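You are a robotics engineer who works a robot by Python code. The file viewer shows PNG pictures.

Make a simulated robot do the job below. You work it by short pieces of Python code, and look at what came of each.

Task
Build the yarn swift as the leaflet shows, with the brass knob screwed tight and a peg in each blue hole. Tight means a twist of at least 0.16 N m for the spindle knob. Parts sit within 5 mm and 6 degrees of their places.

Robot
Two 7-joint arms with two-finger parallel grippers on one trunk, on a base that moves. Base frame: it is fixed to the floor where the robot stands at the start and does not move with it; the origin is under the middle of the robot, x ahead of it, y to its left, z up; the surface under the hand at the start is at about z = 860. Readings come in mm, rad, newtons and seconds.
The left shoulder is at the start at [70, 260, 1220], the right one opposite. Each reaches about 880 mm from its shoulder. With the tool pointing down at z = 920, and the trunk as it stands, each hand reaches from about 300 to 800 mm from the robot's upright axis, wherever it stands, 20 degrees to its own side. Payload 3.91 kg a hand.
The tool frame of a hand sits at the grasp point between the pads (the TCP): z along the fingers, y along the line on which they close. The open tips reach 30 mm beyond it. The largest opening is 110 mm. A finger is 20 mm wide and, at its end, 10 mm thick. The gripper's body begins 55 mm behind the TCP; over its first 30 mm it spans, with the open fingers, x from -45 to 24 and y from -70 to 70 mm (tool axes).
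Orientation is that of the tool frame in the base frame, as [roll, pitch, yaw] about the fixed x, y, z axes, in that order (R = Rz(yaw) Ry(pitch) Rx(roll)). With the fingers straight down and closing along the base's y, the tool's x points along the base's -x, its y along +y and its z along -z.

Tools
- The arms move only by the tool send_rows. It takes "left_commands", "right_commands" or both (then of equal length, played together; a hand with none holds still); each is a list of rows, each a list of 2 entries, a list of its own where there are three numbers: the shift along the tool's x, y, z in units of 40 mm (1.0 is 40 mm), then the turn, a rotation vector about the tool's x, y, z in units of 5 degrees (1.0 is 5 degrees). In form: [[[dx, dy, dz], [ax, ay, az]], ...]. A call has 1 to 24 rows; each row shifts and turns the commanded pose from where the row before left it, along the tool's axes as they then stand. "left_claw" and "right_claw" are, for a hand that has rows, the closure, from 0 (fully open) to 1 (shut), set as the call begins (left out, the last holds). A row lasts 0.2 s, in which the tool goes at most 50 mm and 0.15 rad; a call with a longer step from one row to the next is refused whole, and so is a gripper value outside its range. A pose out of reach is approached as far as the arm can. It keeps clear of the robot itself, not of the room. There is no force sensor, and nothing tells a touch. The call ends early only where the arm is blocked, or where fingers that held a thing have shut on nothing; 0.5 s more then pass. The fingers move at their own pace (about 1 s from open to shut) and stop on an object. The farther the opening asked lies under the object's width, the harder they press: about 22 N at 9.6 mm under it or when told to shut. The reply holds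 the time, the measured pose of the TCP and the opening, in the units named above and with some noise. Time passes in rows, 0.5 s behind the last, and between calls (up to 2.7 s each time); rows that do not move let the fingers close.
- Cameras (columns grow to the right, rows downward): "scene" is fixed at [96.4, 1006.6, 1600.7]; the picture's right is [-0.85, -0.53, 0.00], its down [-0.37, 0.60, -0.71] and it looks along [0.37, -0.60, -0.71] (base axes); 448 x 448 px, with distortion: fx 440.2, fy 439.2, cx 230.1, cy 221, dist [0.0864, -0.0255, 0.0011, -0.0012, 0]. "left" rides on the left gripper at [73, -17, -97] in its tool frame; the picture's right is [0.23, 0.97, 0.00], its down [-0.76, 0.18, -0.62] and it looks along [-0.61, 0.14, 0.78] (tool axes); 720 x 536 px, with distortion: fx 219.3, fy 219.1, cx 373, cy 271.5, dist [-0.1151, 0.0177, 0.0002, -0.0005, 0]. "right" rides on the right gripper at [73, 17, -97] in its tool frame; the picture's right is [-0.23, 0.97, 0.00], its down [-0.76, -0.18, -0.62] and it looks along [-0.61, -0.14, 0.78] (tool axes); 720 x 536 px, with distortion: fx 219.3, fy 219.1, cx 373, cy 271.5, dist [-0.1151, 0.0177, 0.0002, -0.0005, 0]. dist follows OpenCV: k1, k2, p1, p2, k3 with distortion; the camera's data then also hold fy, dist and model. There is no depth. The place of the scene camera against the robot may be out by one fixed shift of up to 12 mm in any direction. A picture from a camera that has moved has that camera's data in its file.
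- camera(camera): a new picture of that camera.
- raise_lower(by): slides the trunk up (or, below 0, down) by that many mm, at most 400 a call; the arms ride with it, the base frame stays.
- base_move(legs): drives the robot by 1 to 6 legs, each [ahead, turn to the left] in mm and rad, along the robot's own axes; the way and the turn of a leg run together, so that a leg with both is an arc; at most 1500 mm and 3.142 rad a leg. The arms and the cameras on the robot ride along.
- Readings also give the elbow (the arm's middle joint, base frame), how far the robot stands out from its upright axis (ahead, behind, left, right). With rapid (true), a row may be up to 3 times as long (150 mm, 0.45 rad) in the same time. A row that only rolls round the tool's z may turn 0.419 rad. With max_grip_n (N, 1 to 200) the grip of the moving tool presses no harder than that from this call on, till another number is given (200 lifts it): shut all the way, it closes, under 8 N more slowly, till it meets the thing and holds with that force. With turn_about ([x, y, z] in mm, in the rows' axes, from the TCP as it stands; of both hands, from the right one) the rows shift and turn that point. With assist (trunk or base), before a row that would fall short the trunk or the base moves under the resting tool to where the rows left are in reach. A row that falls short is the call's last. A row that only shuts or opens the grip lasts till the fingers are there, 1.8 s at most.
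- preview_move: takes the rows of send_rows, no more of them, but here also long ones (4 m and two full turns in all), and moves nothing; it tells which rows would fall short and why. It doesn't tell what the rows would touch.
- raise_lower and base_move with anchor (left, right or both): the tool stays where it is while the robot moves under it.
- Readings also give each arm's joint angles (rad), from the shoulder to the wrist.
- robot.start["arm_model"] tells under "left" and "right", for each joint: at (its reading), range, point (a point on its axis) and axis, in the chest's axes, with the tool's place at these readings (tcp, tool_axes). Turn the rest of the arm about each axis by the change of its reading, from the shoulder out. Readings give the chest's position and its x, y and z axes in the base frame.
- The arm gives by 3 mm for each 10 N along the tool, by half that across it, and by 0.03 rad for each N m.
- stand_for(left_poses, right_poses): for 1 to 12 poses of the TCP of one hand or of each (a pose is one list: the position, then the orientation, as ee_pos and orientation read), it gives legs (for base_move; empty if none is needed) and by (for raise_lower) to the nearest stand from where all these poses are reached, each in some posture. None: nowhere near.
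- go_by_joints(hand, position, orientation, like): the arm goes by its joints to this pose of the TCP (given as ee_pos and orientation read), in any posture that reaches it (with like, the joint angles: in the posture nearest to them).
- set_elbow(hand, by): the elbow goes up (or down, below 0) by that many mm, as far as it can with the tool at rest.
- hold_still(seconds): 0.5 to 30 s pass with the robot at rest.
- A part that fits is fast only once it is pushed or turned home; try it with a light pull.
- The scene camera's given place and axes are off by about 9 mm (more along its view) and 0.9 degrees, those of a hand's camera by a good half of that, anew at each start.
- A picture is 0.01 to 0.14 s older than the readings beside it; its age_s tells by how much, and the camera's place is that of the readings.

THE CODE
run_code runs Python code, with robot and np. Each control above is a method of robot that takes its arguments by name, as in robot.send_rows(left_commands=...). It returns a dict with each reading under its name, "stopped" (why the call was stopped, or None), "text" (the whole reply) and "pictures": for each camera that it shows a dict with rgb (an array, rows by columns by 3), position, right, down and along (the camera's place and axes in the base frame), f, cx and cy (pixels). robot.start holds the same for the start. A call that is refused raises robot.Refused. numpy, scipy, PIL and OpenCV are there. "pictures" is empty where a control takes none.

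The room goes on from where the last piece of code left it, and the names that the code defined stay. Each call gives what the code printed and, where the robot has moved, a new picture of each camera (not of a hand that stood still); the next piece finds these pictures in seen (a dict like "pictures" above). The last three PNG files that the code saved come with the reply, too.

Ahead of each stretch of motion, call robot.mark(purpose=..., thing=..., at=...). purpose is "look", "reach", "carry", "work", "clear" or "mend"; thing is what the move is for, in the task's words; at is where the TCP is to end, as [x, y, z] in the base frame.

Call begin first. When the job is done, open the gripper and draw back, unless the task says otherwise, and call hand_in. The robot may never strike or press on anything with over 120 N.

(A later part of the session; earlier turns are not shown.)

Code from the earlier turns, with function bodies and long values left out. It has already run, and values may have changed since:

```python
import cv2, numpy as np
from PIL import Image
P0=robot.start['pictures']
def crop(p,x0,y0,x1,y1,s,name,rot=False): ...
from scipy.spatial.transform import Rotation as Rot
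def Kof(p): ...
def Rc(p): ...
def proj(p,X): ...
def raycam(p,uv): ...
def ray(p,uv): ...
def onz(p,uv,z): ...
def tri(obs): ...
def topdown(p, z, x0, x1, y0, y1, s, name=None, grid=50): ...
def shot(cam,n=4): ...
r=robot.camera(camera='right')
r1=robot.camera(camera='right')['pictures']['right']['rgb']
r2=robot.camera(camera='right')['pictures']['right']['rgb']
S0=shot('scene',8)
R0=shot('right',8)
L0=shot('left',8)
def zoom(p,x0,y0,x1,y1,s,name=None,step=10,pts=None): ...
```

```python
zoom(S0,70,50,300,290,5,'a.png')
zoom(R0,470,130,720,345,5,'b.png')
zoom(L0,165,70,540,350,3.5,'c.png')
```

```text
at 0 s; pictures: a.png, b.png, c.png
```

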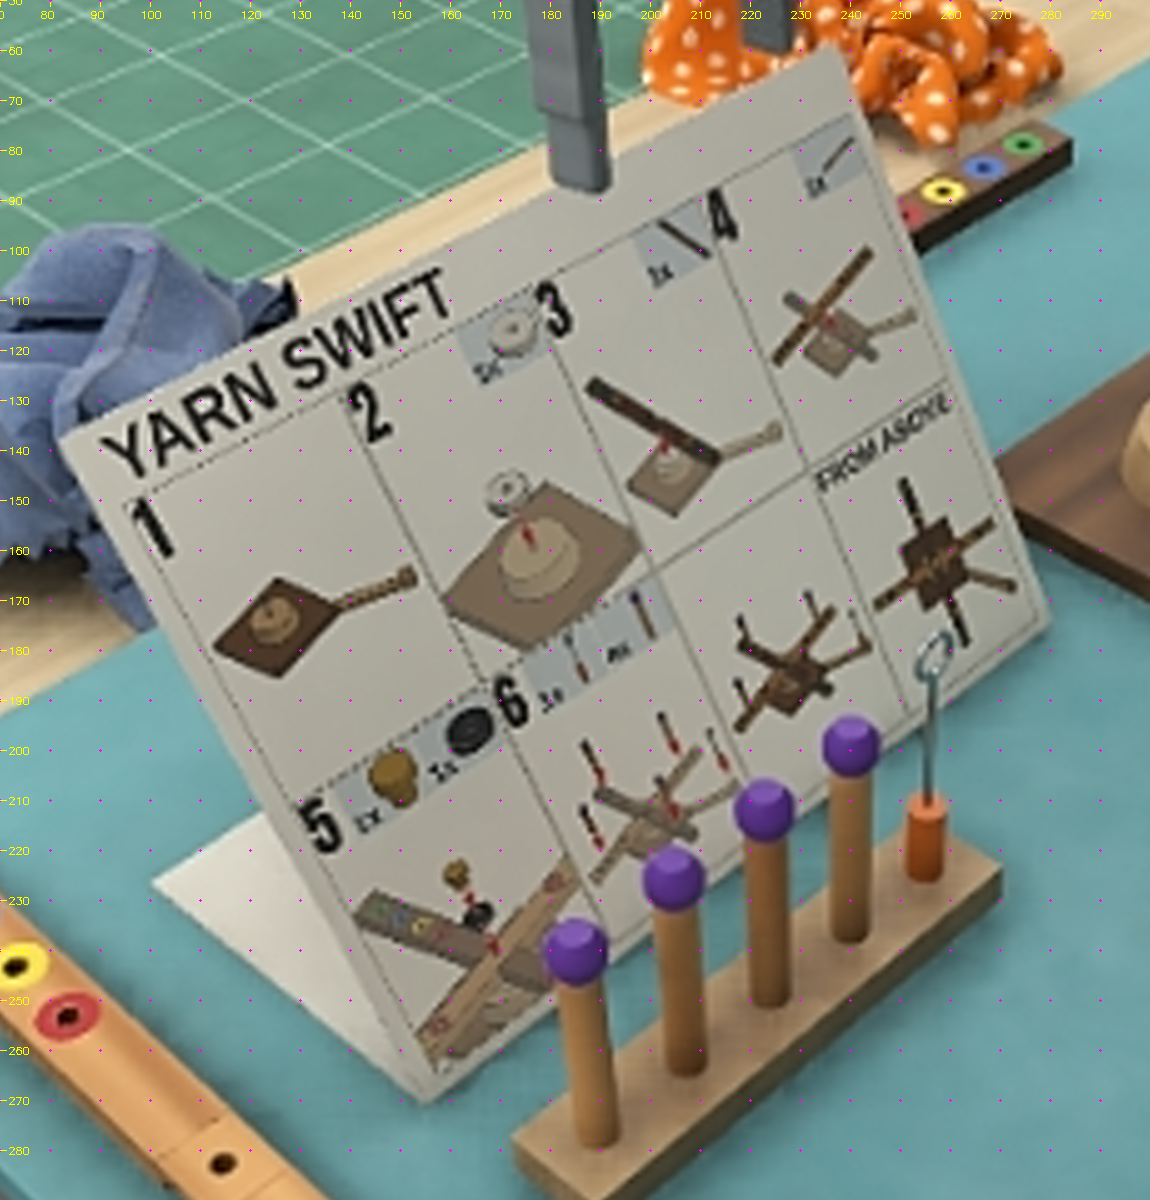

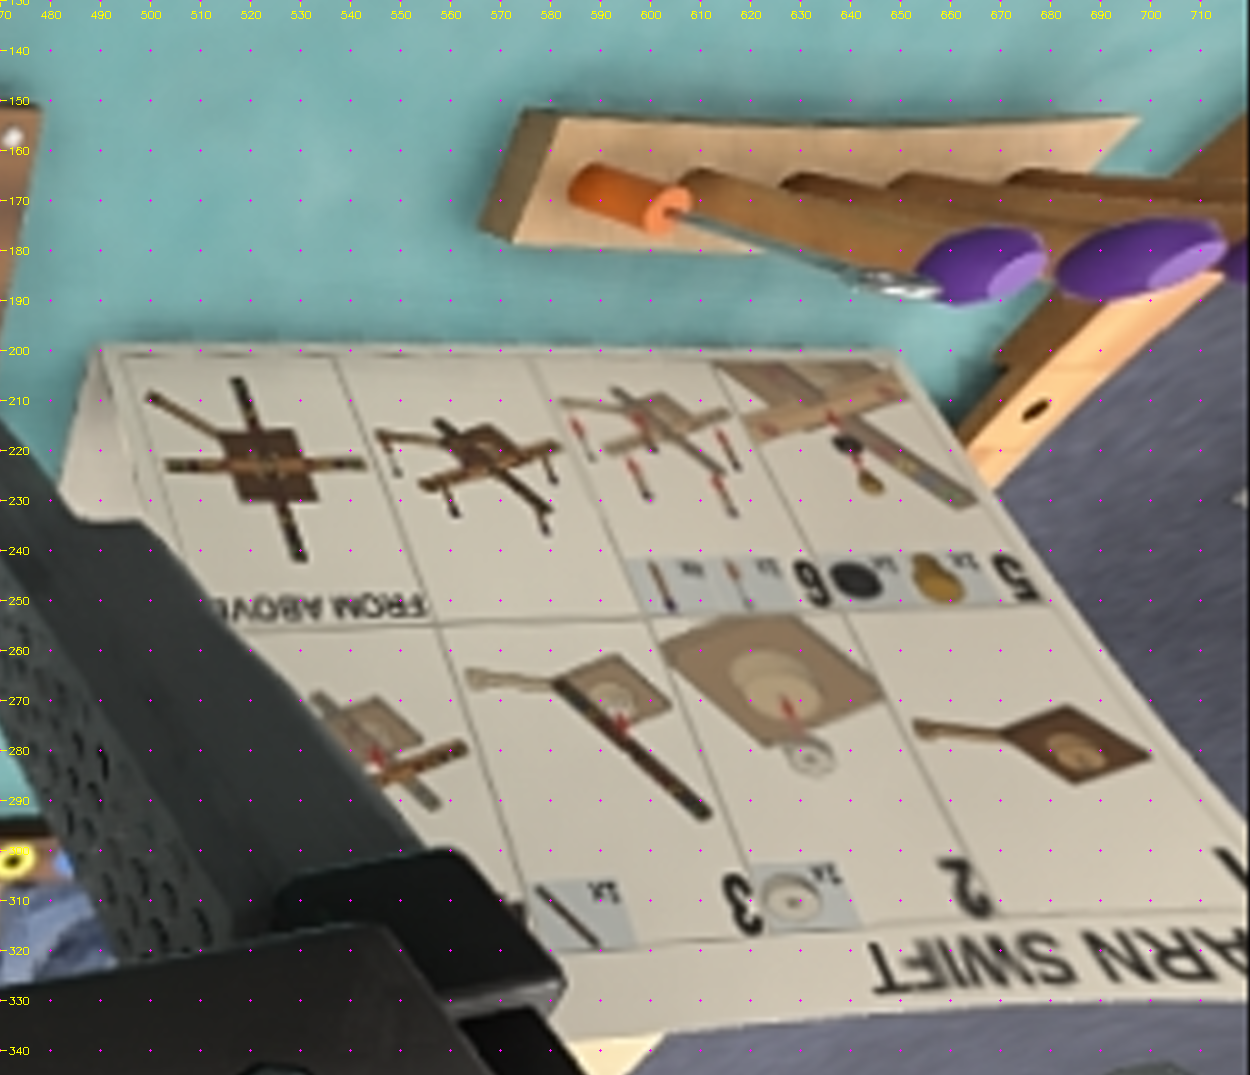

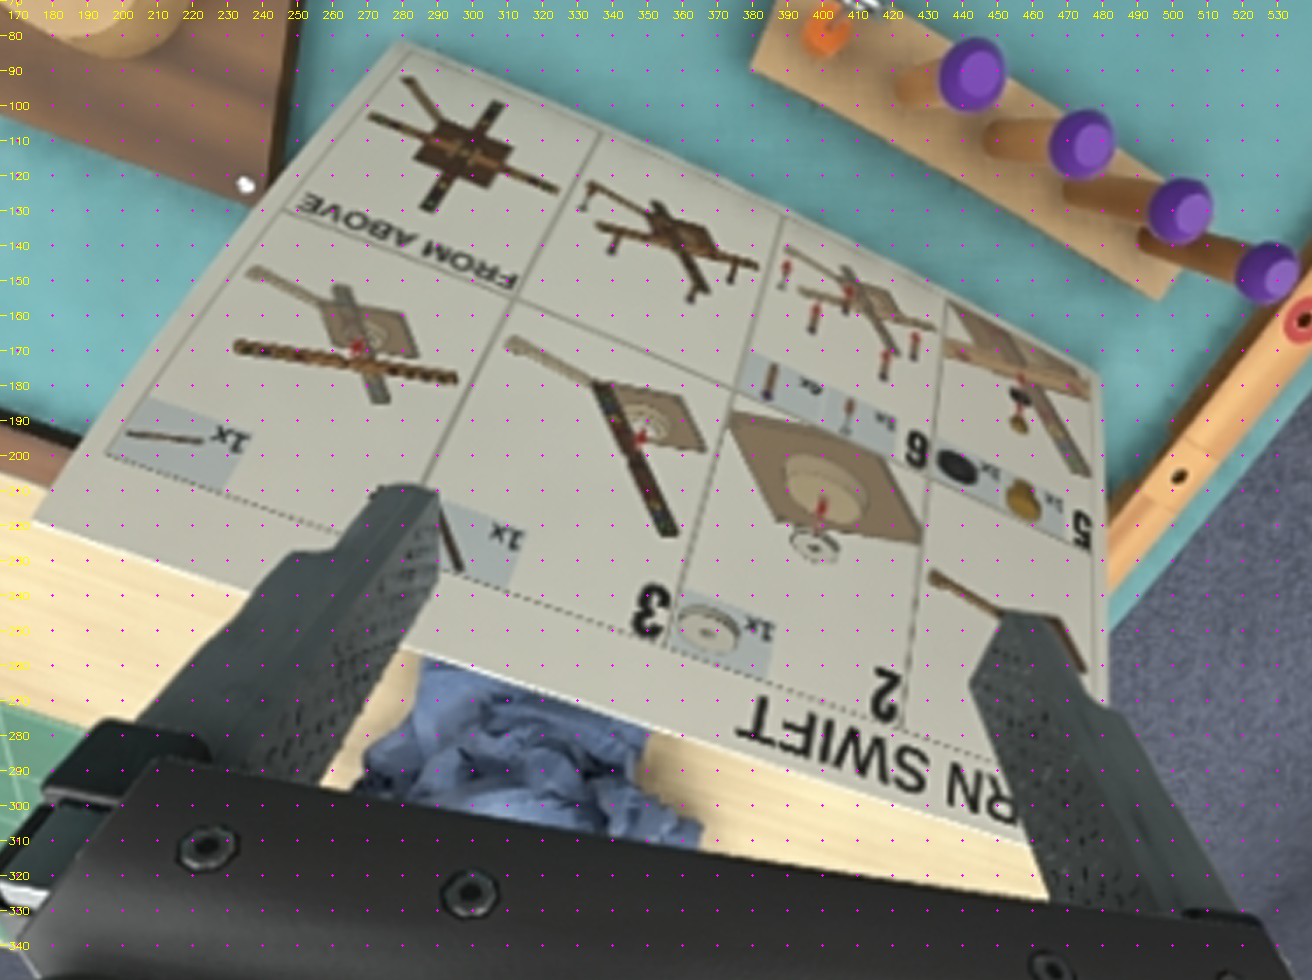

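```python
from scipy.optimize import least_squares
from scipy import ndimage as ndi
def blob(p,uv,r=3.5,dark=True,it=3):
    g=p['rgb'].astype(float).max(2) if dark else p['rgb'].astype(float).min(2)
    u,v=uv
    for i in range(it):
        a=np.arange(-r,r+.01,.25);U,V=np.meshgrid(u+a,v+a);m=(U-u)**2+(V-v)**2<=r*r
        w=ndi.map_coordinates(g,[V,U],order=1)
        if dark:w=-w
        ring=m&((U-u)**2+(V-v)**2>(r*.8)**2)
        bg=np.median(w[ring]);pk=w[m].max()
        w=np.clip(w-(bg+.35*(pk-bg)),0,.4*(pk-bg))*m
        u=(U*w).sum()/w.sum();v=(V*w).sum()/w.sum()
    return np.array([u,v])
PICS={'S0':('scene',S0),'R0':('right',R0),'L0':('left',L0)}
OBS=[]
def ob(pic,name,uv,mode=None,r=3.5,sig=None):
    if mode: 
        uv2=blob(PICS[pic][1],uv,r,mode=='d')
        if np.linalg.norm(uv2-uv)>1.5: print('moved',pic,name,uv,uv2.round(1))
        uv=uv2
    global OBS
    OBS=[o for o in OBS if not(o[0]==pic and o[1]==name)]
    OBS.append((pic,name,np.array(uv,float),sig or (0.2 if mode=='d' else 0.4 if mode else 0.5)))
for n,uv in dict(sNE=(307.2,118.2),sSE=(361,142.5),sSW=(323,173.5)).items(): ob('S0',n,uv,'b',2.2)
for n,uv in dict(gh=(425.4,132.3),dG1=(274.6,78.9),dB1=(266.6,83.4),dY1=(258.6,88.1)).items(): ob('S0',n,uv,'d',2.5)
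for n,uv in dict(lG2=(53.1,224.9),lB2=(62.9,233.9),lY2=(73,243.4),lR2=(83.5,253.3),lC=(114.6,282.7),lR1=(149.2,316.2),lY1=(163,329.4),lB1=(177.4,343.5),lG1=(192.6,358.2)).items(): ob('S0',n,uv,'d',4)
for n,uv in dict(tc1=(201.5,414.5),leafBR=(280.3,174.5),leafTR=(236.3,58.8),leafBL=(155,271),leafTL=(81.3,138),leafm3=(231.3,143.6),leafm2=(200.2,163.6),rackSE=(270.3,223.3),rackSW=(189.5,290.8),rackNW=(172.5,277.8),gtop=(255.3,210.8),sptop=(318.4,118.7),spbot=(316.1,135.3),knobtop=(409.4,72.7),p1=(240.2,197.2),p2=(222.8,209.8),p3=(204.6,223.3),p4=(184.8,238),ww=(346,75.7),bw=(321.8,68)).items(): ob('S0',n,uv)
for n,uv in dict(sNE=(380.4,241.4),sSE=(378,159),sSW=(472.5,157.5)).items(): ob('R0',n,uv,'b',3)
ob('R0','gh',(287.8,99),'d',5.5)
for n,uv in dict(dG1=(343.3,306.8),dB1=(357,306.4),dY1=(370.7,306),dR1=(384.5,305.6),dC=(421.6,301.7),dR2=(459.3,302.9),dY2=(472.6,302.1)).items(): ob('R0',n,uv,'d',2.5)
ob('R0','lC',(677,212),'d',3.5)
for n,uv in dict(leafBR=(490.5,198.8),leafBL=(649.5,199.8),leafm3=(557.5,255),leafm2=(600,253.8),rackSE=(582,153.5),rackNE=(572.5,178.5),rackSW=(698.5,153.3),gtop=(603.7,172.2),sptop=(429.7,218.7),spbot=(424.8,207.8),knobtop=(193.8,215.8),p1=(673.3,185.2),p2=(707,182.3)).items(): ob('R0',n,uv)
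for n,uv in dict(sNE=(138.6,85.8),sNW=(235.2,122.6)).items(): ob('L0',n,uv,'b',4)
for n,uv in dict(dG1=(106.4,177.6),dB1=(124.4,184),dY1=(141.3,190),dR1=(157.8,195.6),lC=(501.9,206),lR1=(537.8,161.3),lY1=(552.1,143),lB1=(567.4,123.6),lG1=(584.4,102.4)).items(): ob('L0',n,uv,'d',4.2)
for n,uv in dict(tc1=(626.8,74.8),leafBR=(279.7,81.3),leafTR=(174.2,218),leafBL=(478.7,176),leafm3=(311.8,155.2),leafm2=(375,182),rackSE=(392.3,56.2),rackNE=(379.2,89),rackNW=(495.8,155.8),gtop=(401.5,77.8),sptop=(135.8,22.3),spbot=(175,40),p1=(444.6,91),p2=(477.2,111.3),p3=(505.8,130.9),p4=(530.9,149.2)).items(): ob('L0',n,uv)
CAL={c:np.zeros(6) for c in ['scene','left','right']}
PTS={}; DP={}
def corr(cam,p,cal=None,dp=None):
    cal=CAL[cam] if cal is None else cal
    if dp is not None: cal=cal+dp
    q=dict(p);R=Rc(p); U,_,Vt=np.linalg.svd(R);R=U@Vt
    q['position']=np.array(p['position'])+R.T@cal[:3]
    R2=Rot.from_rotvec(cal[3:]).as_matrix().T@R
    q['right'],q['down'],q['along']=R2
    return q
def C(n): return corr(*PICS[n],dp=DP.get(n))
EXTRA=[]
def BA(verbose=True):
    names=sorted({o[1] for o in OBS if sum(oo[1]==o[1] for oo in OBS)>=2})
    for n in names:
        if n not in PTS: PTS[n]=tri([(C(o[0]),o[2]) for o in OBS if o[1]==n])[0]
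    cams=list(CAL); idx={n:i for i,n in enumerate(names)}
    per={}
    for pn in PICS:
        os_=[o for o in OBS if o[0]==pn and o[1] in idx]
        if os_: per[pn]=(np.array([idx[o[1]] for o in os_]),np.array([o[2] for o in os_]),np.array([o[3] for o in os_]),[o[1] for o in os_])
    x0=np.concatenate([CAL[c] for c in cams]+[PTS[n] for n in names])
    def res(x):
        cal={c:x[6*i:6*i+6] for i,c in enumerate(cams)};X=x[18:].reshape(-1,3);r=[]
        for pn,(ii,uv,sg,_) in per.items():
            cam,p=PICS[pn]; r.append(((proj(corr(cam,p,cal[cam]),X[ii])-uv)/sg[:,None]).ravel())
        r.append(cal['scene']/np.array([9,9,12,.01,.01,.01]))
        for c in ['left','right']: r.append(cal[c]/np.array([3,3,4,.006,.006,.006]))
        D={n:X[i] for n,i in idx.items()}
        for f in EXTRA: r.append(np.atleast_1d(f(D,cal)))
        return np.concatenate(r)
    s=least_squares(res,x0,x_scale=np.concatenate([[1,1,1,.002,.002,.002]]*3+[np.ones(3*len(names))]),loss='soft_l1',f_scale=2)
    for i,c in enumerate(cams): CAL[c]=s.x[6*i:6*i+6]
    for n,i in idx.items(): PTS[n]=s.x[18+3*i:21+3*i]
    sd=np.sqrt(np.diag(np.linalg.inv(s.jac.T@s.jac)))
    for i,c in enumerate(cams): print(c,CAL[c][:3].round(2),np.degrees(CAL[c][3:]).round(2),'sd',sd[6*i:6*i+3].round(2),np.degrees(sd[6*i+3:6*i+6]).round(2))
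    print('rms',np.sqrt(np.mean(s.fun**2)).round(2))
    for pn,(ii,uv,sg,nn) in per.items():
        e=proj(C(pn),s.x[18:].reshape(-1,3)[ii])-uv
        for a,b,c in zip(nn,e,sg):
            if np.linalg.norm(b)/c>3: print('  out',pn,a,b.round(1))
    if verbose:
        for n,i in idx.items():
            if verbose is True or n in verbose: print(n,PTS[n].round(1),sd[18+3*i:21+3*i].round(1))
def level(names,s=.3):
    def f(D,cal):
        z=np.array([D[n][2] for n in names if n in D]); return (z-z.mean())/s
    return f
EXTRA=[level(['dG1','dB1','dY1','dR1','dR2','dY2','dB2','dG2','lC','lR1','lY1','lB1','lG1','lR2','lY2','lB2','lG2']),level(['sNE','sSE','sSW','sNW']),level(['rackSE','rackNE','rackNW','rackSW']),level(['p1','p2','p3','p4'])]
BA()
```

```text
scene [7.91 1.58 2.2 ] [-0.8  -0.5   0.12] sd [4.97 4.45 7.11] [0.1 0.2 0.2]
left [ 0.16  4.04 -6.85] [-0.18 -0.47 -0.22] sd [2.46 2.94 4.33] [0.17 0.15 0.18]
right [ 0.06 -2.94  8.15] [ 0.09 -0.1   0.1 ] sd [2.79 2.71 4.24] [0.17 0.16 0.18]
rms 0.6
  out S0 dB1 [0.  0.8]
dB1 [ 704.2 -184.5  876.6] [5.3 4.1 5.6]
dG1 [ 696.1 -224.4  876.4] [5.3 4.4 5.6]
dR1 [ 719.  -104.3  876.4] [5.3 3.6 5.6]
dY1 [ 711.2 -144.3  876.4] [5.3 3.9 5.6]
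gh [ 192.6 -160.6  880.7] [3.9 3.7 5.8]
gtop [416.6 389.5 919.2] [3.6 2.8 5.3]
knobtop [ 329.7 -466.2  883.5] [4.6 8.2 7.2]
lB1 [386.4 719.1 876.5] [3.9 4.9 5.6]
lC [574.3 678.4 876.3] [4.6 4.7 5.6]
lG1 [346.8 727.6 876.5] [3.9 5.  5.6]
lR1 [465.6 702.1 876.3] [4.1 4.8 5.6]
lY1 [425.9 710.5 876.5] [4.  4.9 5.6]
leafBL [532.4 604.  861.2] [4.3 4.2 5.8]
leafBR [457.7 186.8 861.9] [3.8 2.3 5.8]
leafTR [ 609.6  155.7 1121. ] [4.9 4.  5.2]
leafm2 [564.3 383.  984.9] [4.2 2.8 5. ]
leafm3 [545.9 282.  983.9] [4.1 2.4 5. ]
p1 [425.7 440.9 998. ] [3.6 3.  4.8]
p2 [434.7 491.  998. ] [3.7 3.3 4.8]
p3 [444.3 540.5 998. ] [3.8 3.7 4.8]
p4 [453.9 590.3 998. ] [3.9 4.  4.8]
rackNE [436.5 360.4 878.1] [3.7 2.7 5.6]
rackNW [482.8 608.5 878. ] [4.1 4.2 5.6]
rackSE [386.9 369.3 878. ] [3.6 2.7 5.6]
rackSW [433.9 617.2 878.2] [3.9 4.3 5.6]
sNE [504.  -70.7 873.9] [4.2 3.2 5.6]
sSE [326.8 -36.8 873.9] [3.7 2.9 5.6]
sSW [360.5 141.1 873.9] [3.6 2.3 5.6]
spbot [431.9  35.9 900.4] [3.8 2.6 5.5]
sptop [431.1  34.2 954.3] [3.7 2.6 5.1]
tc1 [286.3 790.1 852.9] [4.  5.5 5.9]
at 0 s; pictures: none, as the robot has not moved
```

```python
EXTRA.append(lambda D,cal:(D['tc1'][2]-860)/2.)
BA()
print('ww',onz(C('S0'),(346,75.7),872),'bw',onz(C('S0'),(321.8,68),870))
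for n in ['lG2','lB2']: print(n,onz(C('S0'),[o[2] for o in OBS if o[1]==n][0],PTS['lC'][2]))
print('foot',onz(C('S0'),(100.5,226.5),862), 'tc2',onz(C('S0'),(10.7,226.3),860),'tc3',onz(C('R0'),(107,64),860))
def down(yaw): # yaw 0 = tool x along -x
    return Rot.from_euler('z',yaw,degrees=True).as_matrix()@np.diag([-1.,1,-1])
def pose6(p,R): return [float(a) for a in p]+[float(a) for a in Rot.from_matrix(R).as_euler('xyz')]
print(robot.stand_for(left_poses=[pose6([195,-155,930],down(-60)),pose6([245,70,1030],down(-10)),pose6([574,678,890],down(-11)),pose6([616,0,1030],down(-10)),pose6([395,-150,1030],down(-40))])['text'])
print(robot.stand_for(right_poses=[pose6([515,-390,890],down(-10)),pose6([740,10,890],down(79)),pose6([430,35,950],down(-11)),pose6([330,-460,900],down(0))])['text'])
```

```text
scene [10.41 -2.21  5.2 ] [-0.78 -0.49  0.13] sd [4.62 2.94 6.54] [0.1  0.2  0.19]
left [ -0.38   3.96 -10.56] [-0.17 -0.48 -0.22] sd [2.4  2.9  2.93] [0.17 0.15 0.18]
right [ 1.2  -2.19  5.31] [ 0.07 -0.08  0.1 ] sd [2.66 2.51 3.32] [0.16 0.16 0.18]
rms 0.61
  out S0 dB1 [0.  0.8]
dB1 [ 700.3 -181.8  882.5] [3.9 3.4 2.1]
dG1 [ 692.3 -221.5  882.4] [4.  3.6 2.1]
dR1 [ 715.  -102.2  882.4] [3.9 3.2 2.1]
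dY1 [ 707.3 -141.9  882.4] [3.9 3.3 2.1]
gh [ 192.3 -158.1  886.5] [3.7 3.1 2.7]
gtop [414.7 388.2 924.8] [3.2 2.6 2.2]
knobtop [ 328.3 -461.1  889.7] [4.2 6.8 4.6]
lB1 [384.7 715.6 882.5] [3.7 3.9 2.1]
lC [571.3 675.1 882.3] [3.8 3.7 2.1]
lG1 [345.4 724.  882.5] [3.7 3.9 2.1]
lR1 [463.3 698.6 882.3] [3.7 3.8 2.1]
lY1 [424.  707.  882.5] [3.7 3.8 2.1]
leafBL [529.7 601.2 867.2] [3.7 3.5 2.4]
leafBR [455.5 186.8 867.9] [3.2 2.3 2.4]
leafTR [ 606.5  155.7 1125.1] [4.1 4.  3.8]
leafm2 [561.4 381.8 990. ] [3.3 2.6 2.2]
leafm3 [543.1 281.5 989. ] [3.3 2.4 2.2]
p1 [ 423.7  439.3 1003.1] [3.2 2.7 2. ]
p2 [ 432.7  489.1 1003. ] [3.3 2.9 2. ]
p3 [ 442.2  538.3 1003. ] [3.4 3.1 2. ]
p4 [ 451.7  587.7 1003. ] [3.4 3.3 2. ]
rackNE [434.5 359.3 884. ] [3.3 2.5 2.2]
rackNW [480.4 605.7 883.9] [3.6 3.4 2.2]
rackSE [385.2 368.1 883.9] [3.2 2.5 2.2]
rackSW [431.9 614.4 884.1] [3.6 3.5 2.2]
sNE [501.5 -68.9 879.8] [3.4 2.8 2.2]
sSE [325.5 -35.2 879.8] [3.4 2.6 2.3]
sSW [359.  141.4 879.8] [3.2 2.3 2.3]
spbot [429.8  37.  906.1] [3.2 2.5 2.3]
sptop [429.   35.2 959.6] [3.2 2.5 2.1]
tc1 [285.4 786.1 859.3] [3.9 4.3 1.9]
ww [ 506.10999152 -376.37072319  872.        ] bw [ 598.42196137 -389.15721717  870.        ]
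lG2 [797.18520027 626.74012775 882.33678663]
lB2 [757.78315331 635.02105064 882.33678663]
foot [721.98127052 563.64888446 862.        ] tc2 [895.97890969 668.06652732 860.        ] tc3 [  52.52819977 -449.11760897  860.        ]
legs: [[0.0, -1.107], [-167.7, 0.0], [0.0, 0.583]]
by: 0.0
legs: [[0.0, 0.464], [167.7, 0.0], [0.0, -0.464]]
by: -100.0
at 0 s; pictures: scene
```

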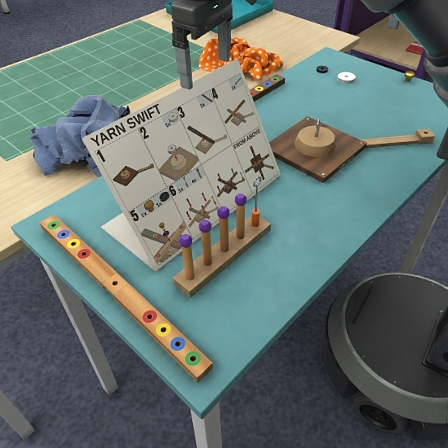

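```python
AM=robot.start['arm_model']
def rodr(a,t):
    K=np.array([[0,-a[2],a[1]],[a[2],0,-a[0]],[-a[1],a[0],0]]);return np.eye(3)+np.sin(t)*K+(1-np.cos(t))*K@K
AMn={h:dict(at=np.array(AM[h]['at']),pt=np.array(AM[h]['point']),ax=np.array([np.array(a)/np.linalg.norm(a) for a in AM[h]['axis']]),tcp=np.array(AM[h]['tcp']),T=np.array(AM[h]['tool_axes']).T,rg=np.array(AM[h]['range'])) for h in AM}
def fk(h,q):
    m=AMn[h];R=np.eye(3);t=np.zeros(3);P=[];A=[]
    for i in range(7):
        P.append(R@m['pt'][i]+t);A.append(R@m['ax'][i])
        Ri=rodr(m['ax'][i],q[i]-m['at'][i]);t=t+R@(m['pt'][i]-Ri@m['pt'][i]);R=R@Ri
    return R@m['tcp']+t,R@m['T'],np.array(P),np.array(A)
def ik(h,p,R,q0,it=60):
    m=AMn[h];q=np.array(q0,float);lo=m['rg'][:,0]+.01;hi=m['rg'][:,1]-.01
    for k in range(it):
        pp,RR,P,A=fk(h,q);e=np.r_[(p-pp)/300,Rot.from_matrix(R@RR.T).as_rotvec()]
        if np.linalg.norm(e)<1e-3: return q,0
        J=np.vstack([np.cross(A,pp-P).T/300,A.T]);free=np.ones(7)
        for j in range(3):
            Jf=J*free;dq=Jf.T@np.linalg.solve(Jf@Jf.T+.003*np.eye(6),e)
            bad=((q<=lo)&(dq<0))|((q>=hi)&(dq>0))
            if not bad.any():break
            free[bad]=0
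        dq*=min(1,.4/np.abs(dq).max());q=np.clip(q+dq,lo,hi)
    return q,np.linalg.norm(e)
def tochest(p,R,base=(0,0,0),cz=1220):
    Rb=Rot.from_euler('z',base[2]).as_matrix();return Rb.T@(np.array(p)-[base[0],base[1],cz]),Rb.T@R
def reach(h,p,R,base=(0,0,0),cz=1220):
    pc,Rcc=tochest(p,R,base,cz);return ik(h,pc,Rcc,AMn[h]['at'])
tests=[('ww','right',[506,-376,892],-10),('bw','right',[598,-389,892],-10),('knob','right',[328,-461,905],-10),('spR','right',[430,36,938],-10),('dark','right',[737,6,895],79),('darkL','left',[737,6,895],-101),('darkL','left',[737,6,895],79),('light','left',[571,675,895],-11),('lightput','left',[430,36,950],-101),('lightput','left',[430,36,950],79),('peg4','left',[452,588,980],-11),('guide','left',[415,388,935],-11),('gh','left',[192,-158,935],-60),('ghR','right',[192,-158,935],0),('bNear','left',[243,72,1030],-30),('bFar','left',[616,0,1030],-30),('bR','left',[394,-150,1030],-40),('bL','left',[466,222,1030],-11)]
for base in [(0,0,0),(-80,0,0)]:
  print(base)
  for n,h,p,y in tests:
    print(n,h,y,[ (cz,round(reach(h,p,down(y),base,cz)[1],2)) for cz in [820,920,1020,1120,1220,1320]])
```

```text
(0, 0, 0)
ww right -10 [(820, np.float64(0.51)), (920, np.float64(0.41)), (1020, np.float64(0.36)), (1120, np.float64(0.32)), (1220, np.float64(0.33)), (1320, np.float64(0.37))]
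bw right -10 [(820, np.float64(0.67)), (920, np.float64(0.59)), (1020, np.float64(0.47)), (1120, np.float64(0.45)), (1220, np.float64(0.46)), (1320, np.float64(0.49))]
knob right -10 [(820, np.float64(0.49)), (920, np.float64(0.38)), (1020, np.float64(0.33)), (1120, np.float64(0.3)), (1220, np.float64(0.3)), (1320, np.float64(0.34))]
spR right -10 [(820, np.float64(0.12)), (920, 0), (1020, 0), (1120, 0), (1220, 0), (1320, 0)]
dark right 79 [(820, np.float64(0.35)), (920, np.float64(0.32)), (1020, np.float64(0.37)), (1120, np.float64(0.48)), (1220, np.float64(1.34)), (1320, np.float64(1.35))]
darkL left -101 [(820, np.float64(0.46)), (920, np.float64(0.36)), (1020, np.float64(0.31)), (1120, np.float64(0.18)), (1220, np.float64(0.27)), (1320, np.float64(0.34))]
darkL left 79 [(820, np.float64(0.67)), (920, np.float64(0.61)), (1020, np.float64(0.56)), (1120, np.float64(0.08)), (1220, np.float64(0.12)), (1320, np.float64(0.21))]
light left -11 [(820, np.float64(0.38)), (920, np.float64(0.21)), (1020, np.float64(0.1)), (1120, np.float64(0.06)), (1220, np.float64(0.03)), (1320, np.float64(0.07))]
lightput left -101 [(820, 0), (920, 0), (1020, 0), (1120, 0), (1220, 0), (1320, 0)]
lightput left 79 [(820, np.float64(0.72)), (920, np.float64(0.93)), (1020, np.float64(1.01)), (1120, np.float64(1.24)), (1220, np.float64(0.59)), (1320, np.float64(0.52))]
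peg4 left -11 [(820, np.float64(0.52)), (920, np.float64(0.33)), (1020, np.float64(0.17)), (1120, 0), (1220, 0), (1320, 0)]
guide left -11 [(820, np.float64(0.06)), (920, 0), (1020, 0), (1120, 0), (1220, 0), (1320, 0)]
gh left -60 [(820, 0), (920, 0), (1020, np.float64(0.09)), (1120, np.float64(0.2)), (1220, np.float64(0.24)), (1320, np.float64(0.2))]
ghR right 0 [(820, 0), (920, np.float64(0.08)), (1020, np.float64(0.27)), (1120, np.float64(0.36)), (1220, np.float64(0.28)), (1320, np.float64(0.11))]
bNear left -30 [(820, np.float64(0.05)), (920, np.float64(0.06)), (1020, np.float64(0.24)), (1120, np.float64(0.29)), (1220, np.float64(0.29)), (1320, np.float64(0.27))]
bFar left -30 [(820, np.float64(0.32)), (920, np.float64(0.18)), (1020, np.float64(0.04)), (1120, 0), (1220, 0), (1320, 0)]
bR left -40 [(820, np.float64(0.07)), (920, np.float64(0.01)), (1020, 0), (1120, 0), (1220, 0), (1320, np.float64(0.01))]
bL left -11 [(820, np.float64(0.1)), (920, 0), (1020, 0), (1120, 0), (1220, 0), (1320, 0)]
(-80, 0, 0)
ww right -10 [(820, np.float64(0.63)), (920, np.float64(0.55)), (1020, np.float64(0.44)), (1120, np.float64(0.42)), (1220, np.float64(0.42)), (1320, np.float64(0.46))]
bw right -10 [(820, np.float64(0.8)), (920, np.float64(0.69)), (1020, np.float64(0.59)), (1120, np.float64(0.56)), (1220, np.float64(0.63)), (1320, np.float64(0.65))]
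knob right -10 [(820, np.float64(0.56)), (920, np.float64(0.45)), (1020, np.float64(0.38)), (1120, np.float64(0.35)), (1220, np.float64(0.37)), (1320, np.float64(0.41))]
spR right -10 [(820, np.float64(0.26)), (920, 0), (1020, 0), (1120, 0), (1220, 0), (1320, 0)]
dark right 79 [(820, np.float64(0.59)), (920, np.float64(0.86)), (1020, np.float64(0.6)), (1120, np.float64(0.68)), (1220, np.float64(1.48)), (1320, np.float64(1.55))]
darkL left -101 [(820, np.float64(0.58)), (920, np.float64(0.59)), (1020, np.float64(0.57)), (1120, np.float64(0.61)), (1220, np.float64(0.58)), (1320, np.float64(0.59))]
code8:23: RuntimeWarning: divide by zero encountered in scalar divide
  dq*=min(1,.4/np.abs(dq).max());q=np.clip(q+dq,lo,hi)
darkL left 79 [(820, np.float64(0.77)), (920, np.float64(0.69)), (1020, np.float64(0.68)), (1120, np.float64(0.69)), (1220, np.float64(0.35)), (1320, np.float64(1.0))]
light left -11 [(820, np.float64(0.65)), (920, np.float64(0.47)), (1020, np.float64(0.3)), (1120, np.float64(0.29)), (1220, np.float64(0.26)), (1320, np.float64(0.28))]
lightput left -101 [(820, 0), (920, 0), (1020, 0), (1120, 0), (1220, 0), (1320, 0)]
lightput left 79 [(820, np.float64(0.77)), (920, np.float64(0.71)), (1020, np.float64(1.05)), (1120, np.float64(0.9)), (1220, np.float64(0.39)), (1320, np.float64(0.34))]
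peg4 left -11 [(820, np.float64(0.42)), (920, np.float64(0.26)), (1020, np.float64(0.09)), (1120, 0), (1220, 0), (1320, 0)]
guide left -11 [(820, np.float64(0.09)), (920, 0), (1020, 0), (1120, 0), (1220, 0), (1320, 0)]
gh left -60 [(820, 0), (920, 0), (1020, np.float64(0.0)), (1120, np.float64(0.11)), (1220, np.float64(0.12)), (1320, np.float64(0.1))]
ghR right 0 [(820, 0), (920, 0), (1020, np.float64(0.1)), (1120, np.float64(0.16)), (1220, np.float64(0.11)), (1320, 0)]
bNear left -30 [(820, np.float64(0.05)), (920, 0), (1020, np.float64(0.06)), (1120, np.float64(0.19)), (1220, np.float64(0.18)), (1320, np.float64(0.16))]
bFar left -30 [(820, np.float64(0.46)), (920, np.float64(0.38)), (1020, np.float64(0.21)), (1120, np.float64(0.13)), (1220, np.float64(0.09)), (1320, np.float64(0.09))]
bR left -40 [(820, np.float64(0.15)), (920, np.float64(0.09)), (1020, np.float64(0.06)), (1120, np.float64(0.04)), (1220, np.float64(0.03)), (1320, np.float64(0.03))]
bL left -11 [(820, np.float64(0.19)), (920, 0), (1020, 0), (1120, 0), (1220, 0), (1320, 0)]
at 0 s; pictures: none, as the robot has not moved
```

```python
import warnings;warnings.filterwarnings('ignore')
np.set_printoptions(suppress=True,linewidth=160)
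rng=np.random.default_rng(0)
def allsol(h,p,R,base=(0,0,0),cz=1220,n=25):
    pc,Rcc=tochest(p,R,base,cz);out=[];rg=AMn[h]['rg']
    for i in range(n):
        q,e=ik(h,pc,Rcc,rng.uniform(rg[:,0],rg[:,1]),40)
        if e==0: out.append(q)
    return out
for h in ['right','left']:
    pp,RR,P,A=fk(h,AMn[h]['at']);print(P.round(0), np.linalg.norm(P[3]-P[1]),np.linalg.norm(P[5]-P[3]))
    print(fk(h,np.zeros(7))[2].round(0),fk(h,np.zeros(7))[3].round(2),fk(h,np.zeros(7))[:2])
print(reach('right',[506,-376,892],down(-10)))
for q in allsol('right',[506,-376,892],down(-10)): print(q.round(2),fk('right',q)[2][3].round())
```

```text
[[  70. -188.    0.]
 [  70. -260.    0.]
 [ 156. -278.   72.]
 [ 354. -289.  251.]
 [ 267.  -72.  254.]
 [ 313.  -43.  199.]
 [ 313.  -43.  144.]] 379.6330596773679 254.56812447751585
[[  70. -188.    0.]
 [  70. -260.    0.]
 [  70. -260. -113.]
 [ 101. -260. -378.]
 [  70. -260. -610.]
 [  70. -260. -688.]
 [  70. -260. -743.]] [[ 0. -1. -0.]
 [-1.  0. -0.]
 [ 0.  0. -1.]
 [-0. -1. -0.]
 [-1.  0. -0.]
 [-0. -1.  0.]
 [ 0. -0. -1.]] (array([  69.82420217, -260.33176613, -877.88840713]), array([[-0.99999999,  0.00021344,  0.00017749],
       [ 0.00021337,  1.00000003, -0.00006033],
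       [-0.00017747, -0.00006027, -1.00000005]]))
[[ 70. 188.   0.]
 [ 70. 260.   0.]
 [130. 317.  78.]
 [295. 432. 253.]
 [507. 332. 256.]
 [538. 377. 201.]
 [539. 377. 146.]] 379.64786315742646 254.54960223893497
[[  70.  188.    0.]
 [  70.  260.    0.]
 [  70.  260. -113.]
 [ 101.  260. -378.]
 [  70.  260. -610.]
 [  70.  260. -688.]
 [  70.  260. -743.]] [[ 0. -1. -0.]
 [ 1. -0.  0.]
 [-0. -0.  1.]
 [-0. -1. -0.]
 [ 1. -0.  0.]
 [ 0. -1. -0.]
 [-0. -0.  1.]] (array([  69.69445734,  260.02442603, -877.78597646]), array([[-1.00000002, -0.00006253,  0.00004319],
       [-0.00006255,  1.        ,  0.00000902],
       [-0.00004319,  0.00000902, -1.00000002]]))
(array([ 1.99227185,  0.50947325, -2.55563   ,  2.03861961, -0.86545338, -0.07885198, -2.99197   ]), np.float64(0.3285474916064792))
[ 1.92 -0.14  2.46  1.8   0.7   0.17 -2.97] [ 432. -227.  108.]
[-1.11  2.56  0.41  1.81 -0.63  0.19  2.83] [ 371. -459.  117.]
[ 1.51 -0.36  1.69  1.71  1.44 -0.08 -2.75] [ 434. -156.  -27.]
[-1.11  2.56  0.41  1.81 -0.63  0.19  2.83] [ 371. -459.  117.]
[-1.14  2.51  0.49  1.8  -0.71  0.17  2.8 ] [ 367. -471.  106.]
[ 1.95  0.69 -2.52  1.79 -0.83  0.14  2.76] [ 361. -487.   89.]
[ 1.94 -0.12  2.5   1.81  0.65  0.18 -2.99] [ 431. -234.  115.]
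[ 1.81  0.8  -2.22  1.77 -1.07  0.07  2.68] [ 349. -513.   48.]
at 0 s; pictures: none, as the robot has not moved
```

```python
zoom(R0,260,0,470,70,6,'a.png');zoom(S0,310,150,448,448,3.5,'b.png')
def margin(h,q):
    rg=AMn[h]['rg'];return np.minimum(q-rg[:,0],rg[:,1]-q)
QR=np.array([2.0,.5,-2.2,1.6,-1.2,.5,-1.5]);QL=np.array([2.0,.5,-2.2,1.6,-1.2,.5,1.0])
def reach2(h,p,R,base=(0,0,0),cz=1220):
    pc,Rcc=tochest(p,R,base,cz);best=None
    for q7 in [0,-2,2]:
        q0=(QR if h=='right' else QL).copy();q0[6]=q7
        q,e=ik(h,pc,Rcc,q0,40)
        if best is None or e<best[1]:best=(q,e)
        if e==0:break
    return best
def tilt(R,a): return R@Rot.from_euler('y',a,degrees=True).as_matrix()
for hd in [0,10,15,20]:
  for cz in [1120,1220]:
    for t in [0,20,35]:
        q,e=reach2('right',[737,6,895],tilt(down(-101),t),(0,0,np.radians(hd)),cz);print('dark',hd,cz,t,round(e,2),q.round(2))
for hd in [0,-10,-20]:
  for cz in [1120,1220]:
    for y in [-11,-191]:
      for z in [895,1050,1170]:
        q,e=reach2('left',[540,682,z],down(y),(0,0,np.radians(hd)),cz);print('light',hd,cz,y,z,round(e,2),q.round(2))
```

```text
dark 0 1120 0 0.09 [ 1.27 -0.37 -0.12  0.52 -0.01 -1.77  2.15]
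dark 0 1120 20 0 [ 1.41 -0.28  0.23  0.18 -0.34 -1.44  2.33]
dark 0 1120 35 0 [ 1.69 -0.06 -2.31  0.63 -0.37  0.86 -1.59]
dark 0 1220 0 0.13 [ 1.13 -0.36 -0.17  0.49  0.   -1.62  2.14]
dark 0 1220 20 0.03 [ 1.32 -0.3   0.26  0.06 -0.   -1.23  1.97]
dark 0 1220 35 0 [ 1.45 -0.16 -2.41  0.33 -0.24  0.92 -1.59]
dark 10 1120 0 0 [ 1.44 -0.13  0.03  0.18 -0.75 -1.63  2.81]
dark 10 1120 20 0 [ 1.83  0.08 -2.41  0.88 -0.58  0.77 -1.58]
dark 10 1120 35 0 [ 1.79  0.28 -2.26  1.05 -0.4   0.61 -1.58]
dark 10 1220 0 0 [ 1.3  -0.15 -0.09  0.17 -0.42 -1.46  2.53]
dark 10 1220 20 0 [ 1.64  0.05 -2.46  0.77 -0.48  0.7  -1.59]
dark 10 1220 35 0 [ 1.6   0.23 -2.31  0.93 -0.27  0.57 -1.6 ]
dark 15 1120 0 0.02 [ 1.75 -0.1  -2.56  0.5  -1.12  0.94 -1.95]
dark 15 1120 20 0 [ 1.88  0.24 -2.39  1.05 -0.6   0.66 -1.57]
dark 15 1120 35 0 [ 1.83  0.43 -2.27  1.2  -0.41  0.53 -1.57]
dark 15 1220 0 0 [ 1.34 -0.01 -0.19  0.09 -0.92 -1.34  2.99]
dark 15 1220 20 0 [ 1.69  0.21 -2.43  0.96 -0.49  0.58 -1.58]
dark 15 1220 35 0 [ 1.64  0.38 -2.32  1.09 -0.28  0.48 -1.6 ]
dark 20 1120 0 0 [ 1.88  0.1  -2.56  0.87 -0.94  0.82 -1.71]
dark 20 1120 20 0 [ 1.92  0.39 -2.39  1.2  -0.62  0.57 -1.56]
dark 20 1120 35 0 [ 1.87  0.58 -2.28  1.32 -0.43  0.46 -1.58]
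dark 20 1220 0 0 [ 1.69  0.09 -2.56  0.79 -0.84  0.72 -1.68]
dark 20 1220 20 0 [ 1.73  0.37 -2.42  1.12 -0.5   0.49 -1.57]
dark 20 1220 35 0 [ 1.67  0.53 -2.33  1.22 -0.28  0.41 -1.61]
light 0 1120 -11 895 0 [ 1.78  0.75 -2.53  0.44 -1.33  0.79  1.09]
light 0 1120 -11 1050 0.13 [ 2.21  0.82 -2.56  0.74 -1.46  0.61  1.16]
light 0 1120 -11 1170 0.35 [ 2.54  0.86 -2.56  1.05 -1.46  0.46  1.33]
light 0 1120 -191 895 0 [ 1.82  0.77 -2.56  0.52 -1.28  0.78 -1.99]
light 0 1120 -191 1050 0.13 [ 2.21  0.82 -2.56  0.74 -1.46  0.61 -1.98]
light 0 1120 -191 1170 0.35 [ 2.33  0.74 -2.56  0.64 -1.46  0.65 -2.02]
light 0 1220 -11 895 0 [ 1.56  0.77 -2.4   0.43 -1.13  0.73  1.21]
light 0 1220 -11 1050 0.02 [ 1.89  0.74 -2.56  0.43 -1.45  0.78  1.  ]
light 0 1220 -11 1170 0.16 [ 2.26  0.82 -2.56  0.77 -1.46  0.59  1.18]
light 0 1220 -191 895 0 [ 1.66  0.81 -2.56  0.63 -0.96  0.75 -1.73]
light 0 1220 -191 1050 0.02 [ 1.89  0.74 -2.56  0.43 -1.45  0.78 -2.14]
light 0 1220 -191 1170 0.16 [ 2.26  0.82 -2.56  0.77 -1.46  0.59 -1.96]
light -10 1120 -11 895 0 [ 2.02  1.13 -2.45  0.73 -1.4   0.47  1.11]
light -10 1120 -11 1050 0.27 [ 2.5   1.14 -2.56  0.98 -1.46  0.29  1.23]
light -10 1120 -11 1170 0.49 [ 2.69  1.07 -2.56  1.01 -1.46  0.25  1.27]
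light -10 1120 -191 895 0 [ 2.07  1.12 -2.56  0.77 -1.34  0.52 -1.98]
light -10 1120 -191 1050 0.27 [ 2.22  0.98 -2.56  0.56 -1.46  0.56 -2.13]
light -10 1120 -191 1170 0.49 [ 2.73  1.12 -2.56  1.1  -1.46  0.19 -1.81]
light -10 1220 -11 895 0 [ 1.74  1.15 -2.39  0.77 -1.11  0.51  1.27]
light -10 1220 -11 1050 0.03 [ 2.17  1.1  -2.56  0.73 -1.46  0.49  1.09]
light -10 1220 -11 1170 0.31 [ 2.57  1.16 -2.56  1.06 -1.46  0.24  1.28]
light -10 1220 -191 895 0 [ 1.81  1.14 -2.56  0.83 -1.02  0.57 -1.78]
light -10 1220 -191 1050 0.03 [ 2.17  1.1  -2.56  0.73 -1.46  0.49 -2.06]
light -10 1220 -191 1170 0.31 [ 2.24  0.97 -2.56  0.54 -1.46  0.55 -2.13]
light -20 1120 -11 895 0 [-0.44  1.8   0.02  0.86 -1.37  0.44  1.11]
light -20 1120 -11 1050 0.47 [ 2.14  1.05 -2.56  0.12 -1.46  0.55  0.68]
light -20 1120 -11 1170 0.71 [ 2.54  1.   -2.56  0.31 -1.46  0.3   0.82]
light -20 1120 -191 895 0 [-0.46  1.79  0.06  0.84 -1.39  0.42 -2.04]
light -20 1120 -191 1050 0.46 [ 2.11  1.05 -2.56  0.09 -1.46  0.57 -2.48]
light -20 1120 -191 1170 0.69 [ 2.85  1.17 -2.56  0.78 -1.46  0.   -2.08]
light -20 1220 -11 895 0 [ 2.    1.44 -2.54  0.83 -1.19  0.4   1.17]
light -20 1220 -11 1050 0 [-0.38  1.89 -0.06  0.82 -1.44  0.53  1.07]
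light -20 1220 -11 1170 0.52 [ 2.19  1.03 -2.56  0.1  -1.46  0.51  0.66]
light -20 1220 -191 895 0 [ 2.01  1.44 -2.55  0.83 -1.18  0.4  -1.97]
light -20 1220 -191 1050 0 [-0.38  1.89 -0.07  0.82 -1.43  0.54 -2.07]
light -20 1220 -191 1170 0.53 [ 2.23  1.04 -2.56  0.14 -1.46  0.49 -2.45]
at 0 s; pictures: a.png, b.png
```

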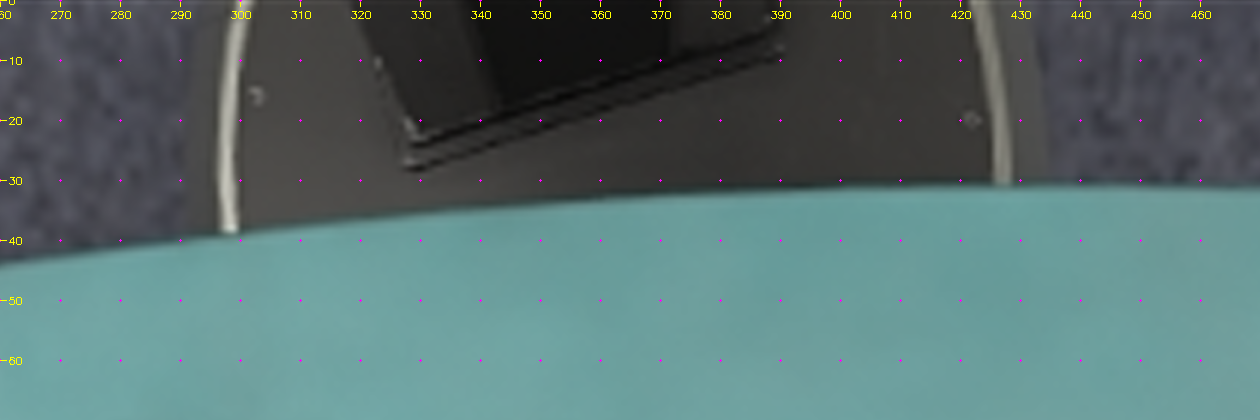

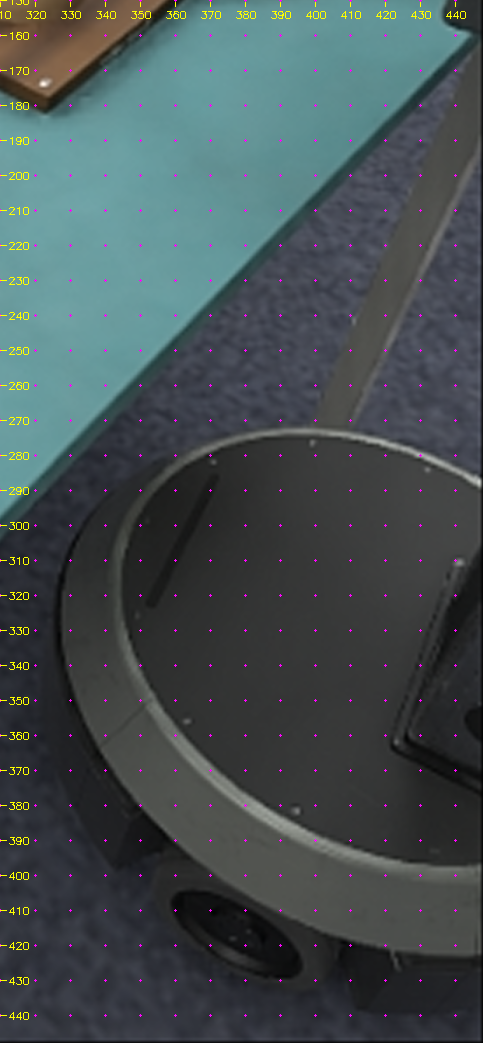

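```python
for z in [250,300]: print(onz(C('S0'),(423,362),z).round(),onz(C('S0'),(440,310),z).round(),onz(C('R0'),(328,28),z).round(),onz(C('R0'),(391,8),z).round())
T2=[('peg4',[452,588,990],-100),('peg4up',[452,588,1050],-100),('guide',[415,388,935],-100),('gh',[192,-158,935],-150),('ghup',[192,-158,1000],-150),('bNear',[243,72,1040],-150),('bNearup',[243,72,1090],-150),('bFar',[616,0,1040],-150),('bFarup',[616,0,1090],-150),('bR',[394,-150,1080],-150),('bL',[466,222,1080],-100)]
print([t[0] for t in T2])
for hd in [0,-10,-20,-30]:
  for back in [0,60,120]:
    for cz in [1220,1320,1420]:
        b=(-back*np.cos(np.radians(hd)),-back*np.sin(np.radians(hd)),np.radians(hd))
        print(hd,back,cz,[float(round(reach2('left',p,down(y),b,cz)[1],2)) for n,p,y in T2])
```

```text
[-60.  97. 250.] [ -57. -130.  250.] [ -55. -122.  250.] [-56. 109. 250.]
[-54. 131. 300.] [-51. -88. 300.] [ -42. -117.  300.] [-42. 103. 300.]
['peg4', 'peg4up', 'guide', 'gh', 'ghup', 'bNear', 'bNearup', 'bFar', 'bFarup', 'bR', 'bL']
0 0 1220 [0.0, 0.0, 0.0, 0.23, 0.22, 0.08, 0.06, 0.0, 0.0, 0.0, 0.0]
0 0 1320 [0.0, 0.0, 0.0, 0.2, 0.22, 0.04, 0.07, 0.0, 0.0, 0.0, 0.0]
0 0 1420 [0.0, 0.0, 0.0, 0.12, 0.17, 0.0, 0.0, 0.0, 0.0, 0.01, 0.0]
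0 60 1220 [0.0, 0.0, 0.0, 0.14, 0.13, 0.0, 0.0, 0.04, 0.06, 0.01, 0.0]
0 60 1320 [0.0, 0.0, 0.0, 0.12, 0.14, 0.0, 0.0, 0.04, 0.03, 0.02, 0.0]
0 60 1420 [0.0, 0.0, 0.0, 0.07, 0.11, 0.0, 0.0, 0.08, 0.05, 0.03, 0.0]
0 120 1220 [0.0, 0.0, 0.0, 0.07, 0.06, 0.0, 0.0, 0.19, 0.2, 0.07, 0.0]
0 120 1320 [0.0, 0.0, 0.0, 0.07, 0.07, 0.0, 0.0, 0.18, 0.18, 0.06, 0.0]
0 120 1420 [0.0, 0.0, 0.0, 0.03, 0.06, 0.0, 0.0, 0.31, 0.29, 0.07, 0.0]
-10 0 1220 [0.11, 0.23, 0.0, 0.12, 0.11, 0.19, 0.17, 0.0, 0.0, 0.0, 0.0]
-10 0 1320 [0.0, 0.03, 0.0, 0.1, 0.12, 0.14, 0.18, 0.0, 0.0, 0.0, 0.0]
-10 0 1420 [0.0, 0.0, 0.0, 0.04, 0.08, 0.0, 0.08, 0.0, 0.0, 0.0, 0.0]
-10 60 1220 [0.0, 0.08, 0.0, 0.03, 0.02, 0.06, 0.04, 0.0, 0.0, 0.0, 0.0]
-10 60 1320 [0.0, 0.0, 0.0, 0.03, 0.04, 0.02, 0.05, 0.0, 0.0, 0.0, 0.0]
-10 60 1420 [0.0, 0.0, 0.0, 0.0, 0.01, 0.0, 0.0, 0.0, 0.0, 0.0, 0.0]
-10 120 1220 [0.0, 0.0, 0.0, 0.0, 0.0, 0.0, 0.0, 0.15, 0.17, 0.0, 0.0]
-10 120 1320 [0.0, 0.0, 0.0, 0.0, 0.0, 0.0, 0.0, 0.13, 0.13, 0.0, 0.0]
-10 120 1420 [0.0, 0.0, 0.0, 0.0, 0.0, 0.0, 0.0, 0.17, 0.14, 0.0, 0.0]
-20 0 1220 [0.0, 0.0, 0.0, 0.02, 0.0, 0.31, 0.29, 0.0, 0.0, 0.0, 0.0]
-20 0 1320 [0.0, 0.0, 0.0, 0.01, 0.03, 0.25, 0.3, 0.0, 0.0, 0.0, 0.0]
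-20 0 1420 [0.0, 0.0, 0.0, 0.0, 0.0, 0.09, 0.18, 0.0, 0.0, 0.0, 0.0]
-20 60 1220 [0.0, 0.0, 0.0, 0.0, 0.0, 0.17, 0.15, 0.0, 0.0, 0.0, 0.0]
-20 60 1320 [0.0, 0.0, 0.0, 0.0, 0.0, 0.12, 0.16, 0.0, 0.0, 0.0, 0.0]
-20 60 1420 [0.0, 0.0, 0.0, 0.0, 0.0, 0.0, 0.06, 0.0, 0.0, 0.0, 0.0]
-20 120 1220 [0.08, 0.21, 0.0, 0.0, 0.0, 0.02, 0.0, 0.0, 0.01, 0.0, 0.0]
-20 120 1320 [0.0, 0.0, 0.0, 0.0, 0.0, 0.0, 0.01, 0.0, 0.0, 0.0, 0.0]
-20 120 1420 [0.0, 0.0, 0.0, 0.0, 0.0, 0.0, 0.0, 0.0, 0.0, 0.0, 0.0]
-30 0 1220 [0.0, 0.0, 0.0, 0.0, 0.0, 0.43, 0.41, 0.0, 0.0, 0.0, 0.04]
-30 0 1320 [0.0, 0.0, 0.0, 0.0, 0.0, 0.37, 0.42, 0.0, 0.0, 0.0, 0.03]
-30 0 1420 [0.0, 0.0, 0.0, 0.0, 0.0, 0.18, 0.29, 0.0, 0.0, 0.0, 0.0]
-30 60 1220 [0.0, 0.0, 0.0, 0.0, 0.0, 0.29, 0.26, 0.0, 0.0, 0.0, 0.0]
-30 60 1320 [0.0, 0.0, 0.0, 0.0, 0.0, 0.23, 0.28, 0.0, 0.0, 0.0, 0.0]
-30 60 1420 [0.0, 0.0, 0.0, 0.0, 0.0, 0.07, 0.17, 0.0, 0.0, 0.0, 0.0]
-30 120 1220 [0.0, 0.0, 0.0, 0.0, 0.0, 0.13, 0.11, 0.0, 0.0, 0.0, 0.0]
-30 120 1320 [0.0, 0.0, 0.0, 0.0, 0.0, 0.09, 0.12, 0.0, 0.0, 0.0, 0.0]
-30 120 1420 [0.0, 0.0, 0.0, 0.0, 0.0, 0.0, 0.03, 0.0, 0.0, 0.0, 0.0]
at 0 s; pictures: none, as the robot has not moved
```

```python
from scipy.spatial.transform import Slerp
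def orth(R): U,_,Vt=np.linalg.svd(R);return U@Vt
def mountR(s):
    az=np.arctan2(.2268,.974);ti=np.arccos(.7822)
    r=np.array([-s*np.sin(az),np.cos(az),0]);a=np.array([-np.cos(az)*np.sin(ti),-s*np.sin(az)*np.sin(ti),np.cos(ti)])
    return np.array([r,np.cross(a,r),a])
MR={'right':mountR(1),'left':mountR(-1)}; MT={'right':np.array([73.,17,-97]),'left':np.array([73.,-17,-97])}
def toolof(h,p):
    R=orth(Rc(p)).T@MR[h]; return np.array(p['position'])-R@MT[h],R
def now(h): return toolof(h,robot.camera(camera=h)['pictures'][h])
def ypr(R):
    y=np.degrees(np.arctan2(-R[0,1],R[1,1])); return np.r_[y,np.degrees(Rot.from_matrix(down(y).T@R).as_rotvec()[:2])].round(2)
def path(p0,R0,wps,v=40,w=.12,rad=40,n=None,ramp=2.5):
    # wps: list of (p,R or None); corners rounded, smooth start and stop
    P=[np.array(p0,float)]+[np.array(a,float) for a,b in wps];Rs=[R0]+[b for a,b in wps]
    if Rs[-1] is None: Rs[-1]=[r for r in Rs if r is not None][-1]
    d=np.r_[0,np.cumsum([np.linalg.norm(P[i+1]-P[i])+1e-6 for i in range(len(P)-1)])]
    k=[i for i,r in enumerate(Rs) if r is not None];Rs=Slerp(d[k],Rot.from_matrix([Rs[i] for i in k]))(d)
    T=np.r_[0,np.cumsum([max(np.linalg.norm(P[i+1]-P[i])/v,(Rs[i].inv()*Rs[i+1]).magnitude()/w,1e-3) for i in range(len(P)-1)])]
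    P=np.array(P);sl=Slerp(T,Rs)
    n=n or int(np.ceil(T[-1]+min(ramp,T[-1]+.5)))
    sp=np.minimum(1,np.minimum(np.arange(n)+.7,n-np.arange(n)-.3)/ramp);ts=np.cumsum(sp)/sp.sum()*T[-1];out=[]
    for t in ts:
        t=min(t,T[-1]);hw=min(rad/v,t,T[-1]-t);tt=np.clip(t+np.linspace(-hw,hw,11),0,T[-1])
        out.append((np.array([np.interp(tt,T,P[:,j]).mean() for j in range(3)]),sl(tt).mean().as_matrix()))
    return out
def torows(p0,R0,poses):
    rows=[]
    for p,R in poses:
        rows.append([[float(a) for a in R0.T@(p-p0)/40],[float(a) for a in np.degrees(Rot.from_matrix(R0.T@R).as_rotvec())/5]]);p0,R0=p,R
    return rows
LOG=[];LAST={'r':robot.start}
def report(r,hs):
    LAST['r']=r
    if r['stopped']: print('STOPPED',r['stopped'])
    for h in hs:
        p,R=now(h);LOG.append((h,R.T@(np.array(r[h+'_ee_pos'])-p)-MT[h],Rot.from_matrix(R.T@Rot.from_euler('xyz',r[h+'_orientation']).as_matrix()).as_rotvec()))
        print(h,'t',r['time_s'],p.round(1),ypr(R),'read',r[h+'_ee_pos'],'open',r[h+'_opening'],'q',np.round(r[h+'_joint angles'],2),'chest',r['chest position'])
def claw(mm): return float(np.clip(1-mm/110,0,1))
def plan(h,wps,start=None,**k):
    p0,R0=start or now(h);return torows(p0,R0,path(p0,R0,wps,**k))
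def prev(h,wps,**k):
    rows=plan(h,wps,**k);print(len(rows),'rows:',robot.preview_move(**{h+'_commands':rows})['text']);return rows
def send(h,rows,op=None,**k):
    a={h+'_commands':rows}
    if op is not None:a[h+'_claw']=claw(op)
    r=robot.send_rows(**a,**k);report(r,[h]);return r
def go(h,wps,op=None,kw={},**k): return send(h,plan(h,wps,**k),op,**kw)
Z=[[0,0,0],[0,0,0]]
for h in ['left','right']: p,R=now(h);print(p,ypr(R))
rows=prev('right',[([506,-376,985],down(-101))])
```

```text
[ 540.04218734  377.35887805 1230.2668511 ] [ 0.01 -0.02  0.03]
[ 314.01170617  -43.06514513 1230.42025168] [ 0.01  0.05 -0.  ]
18 rows: every row is in reach
at 0 s; pictures: scene
```

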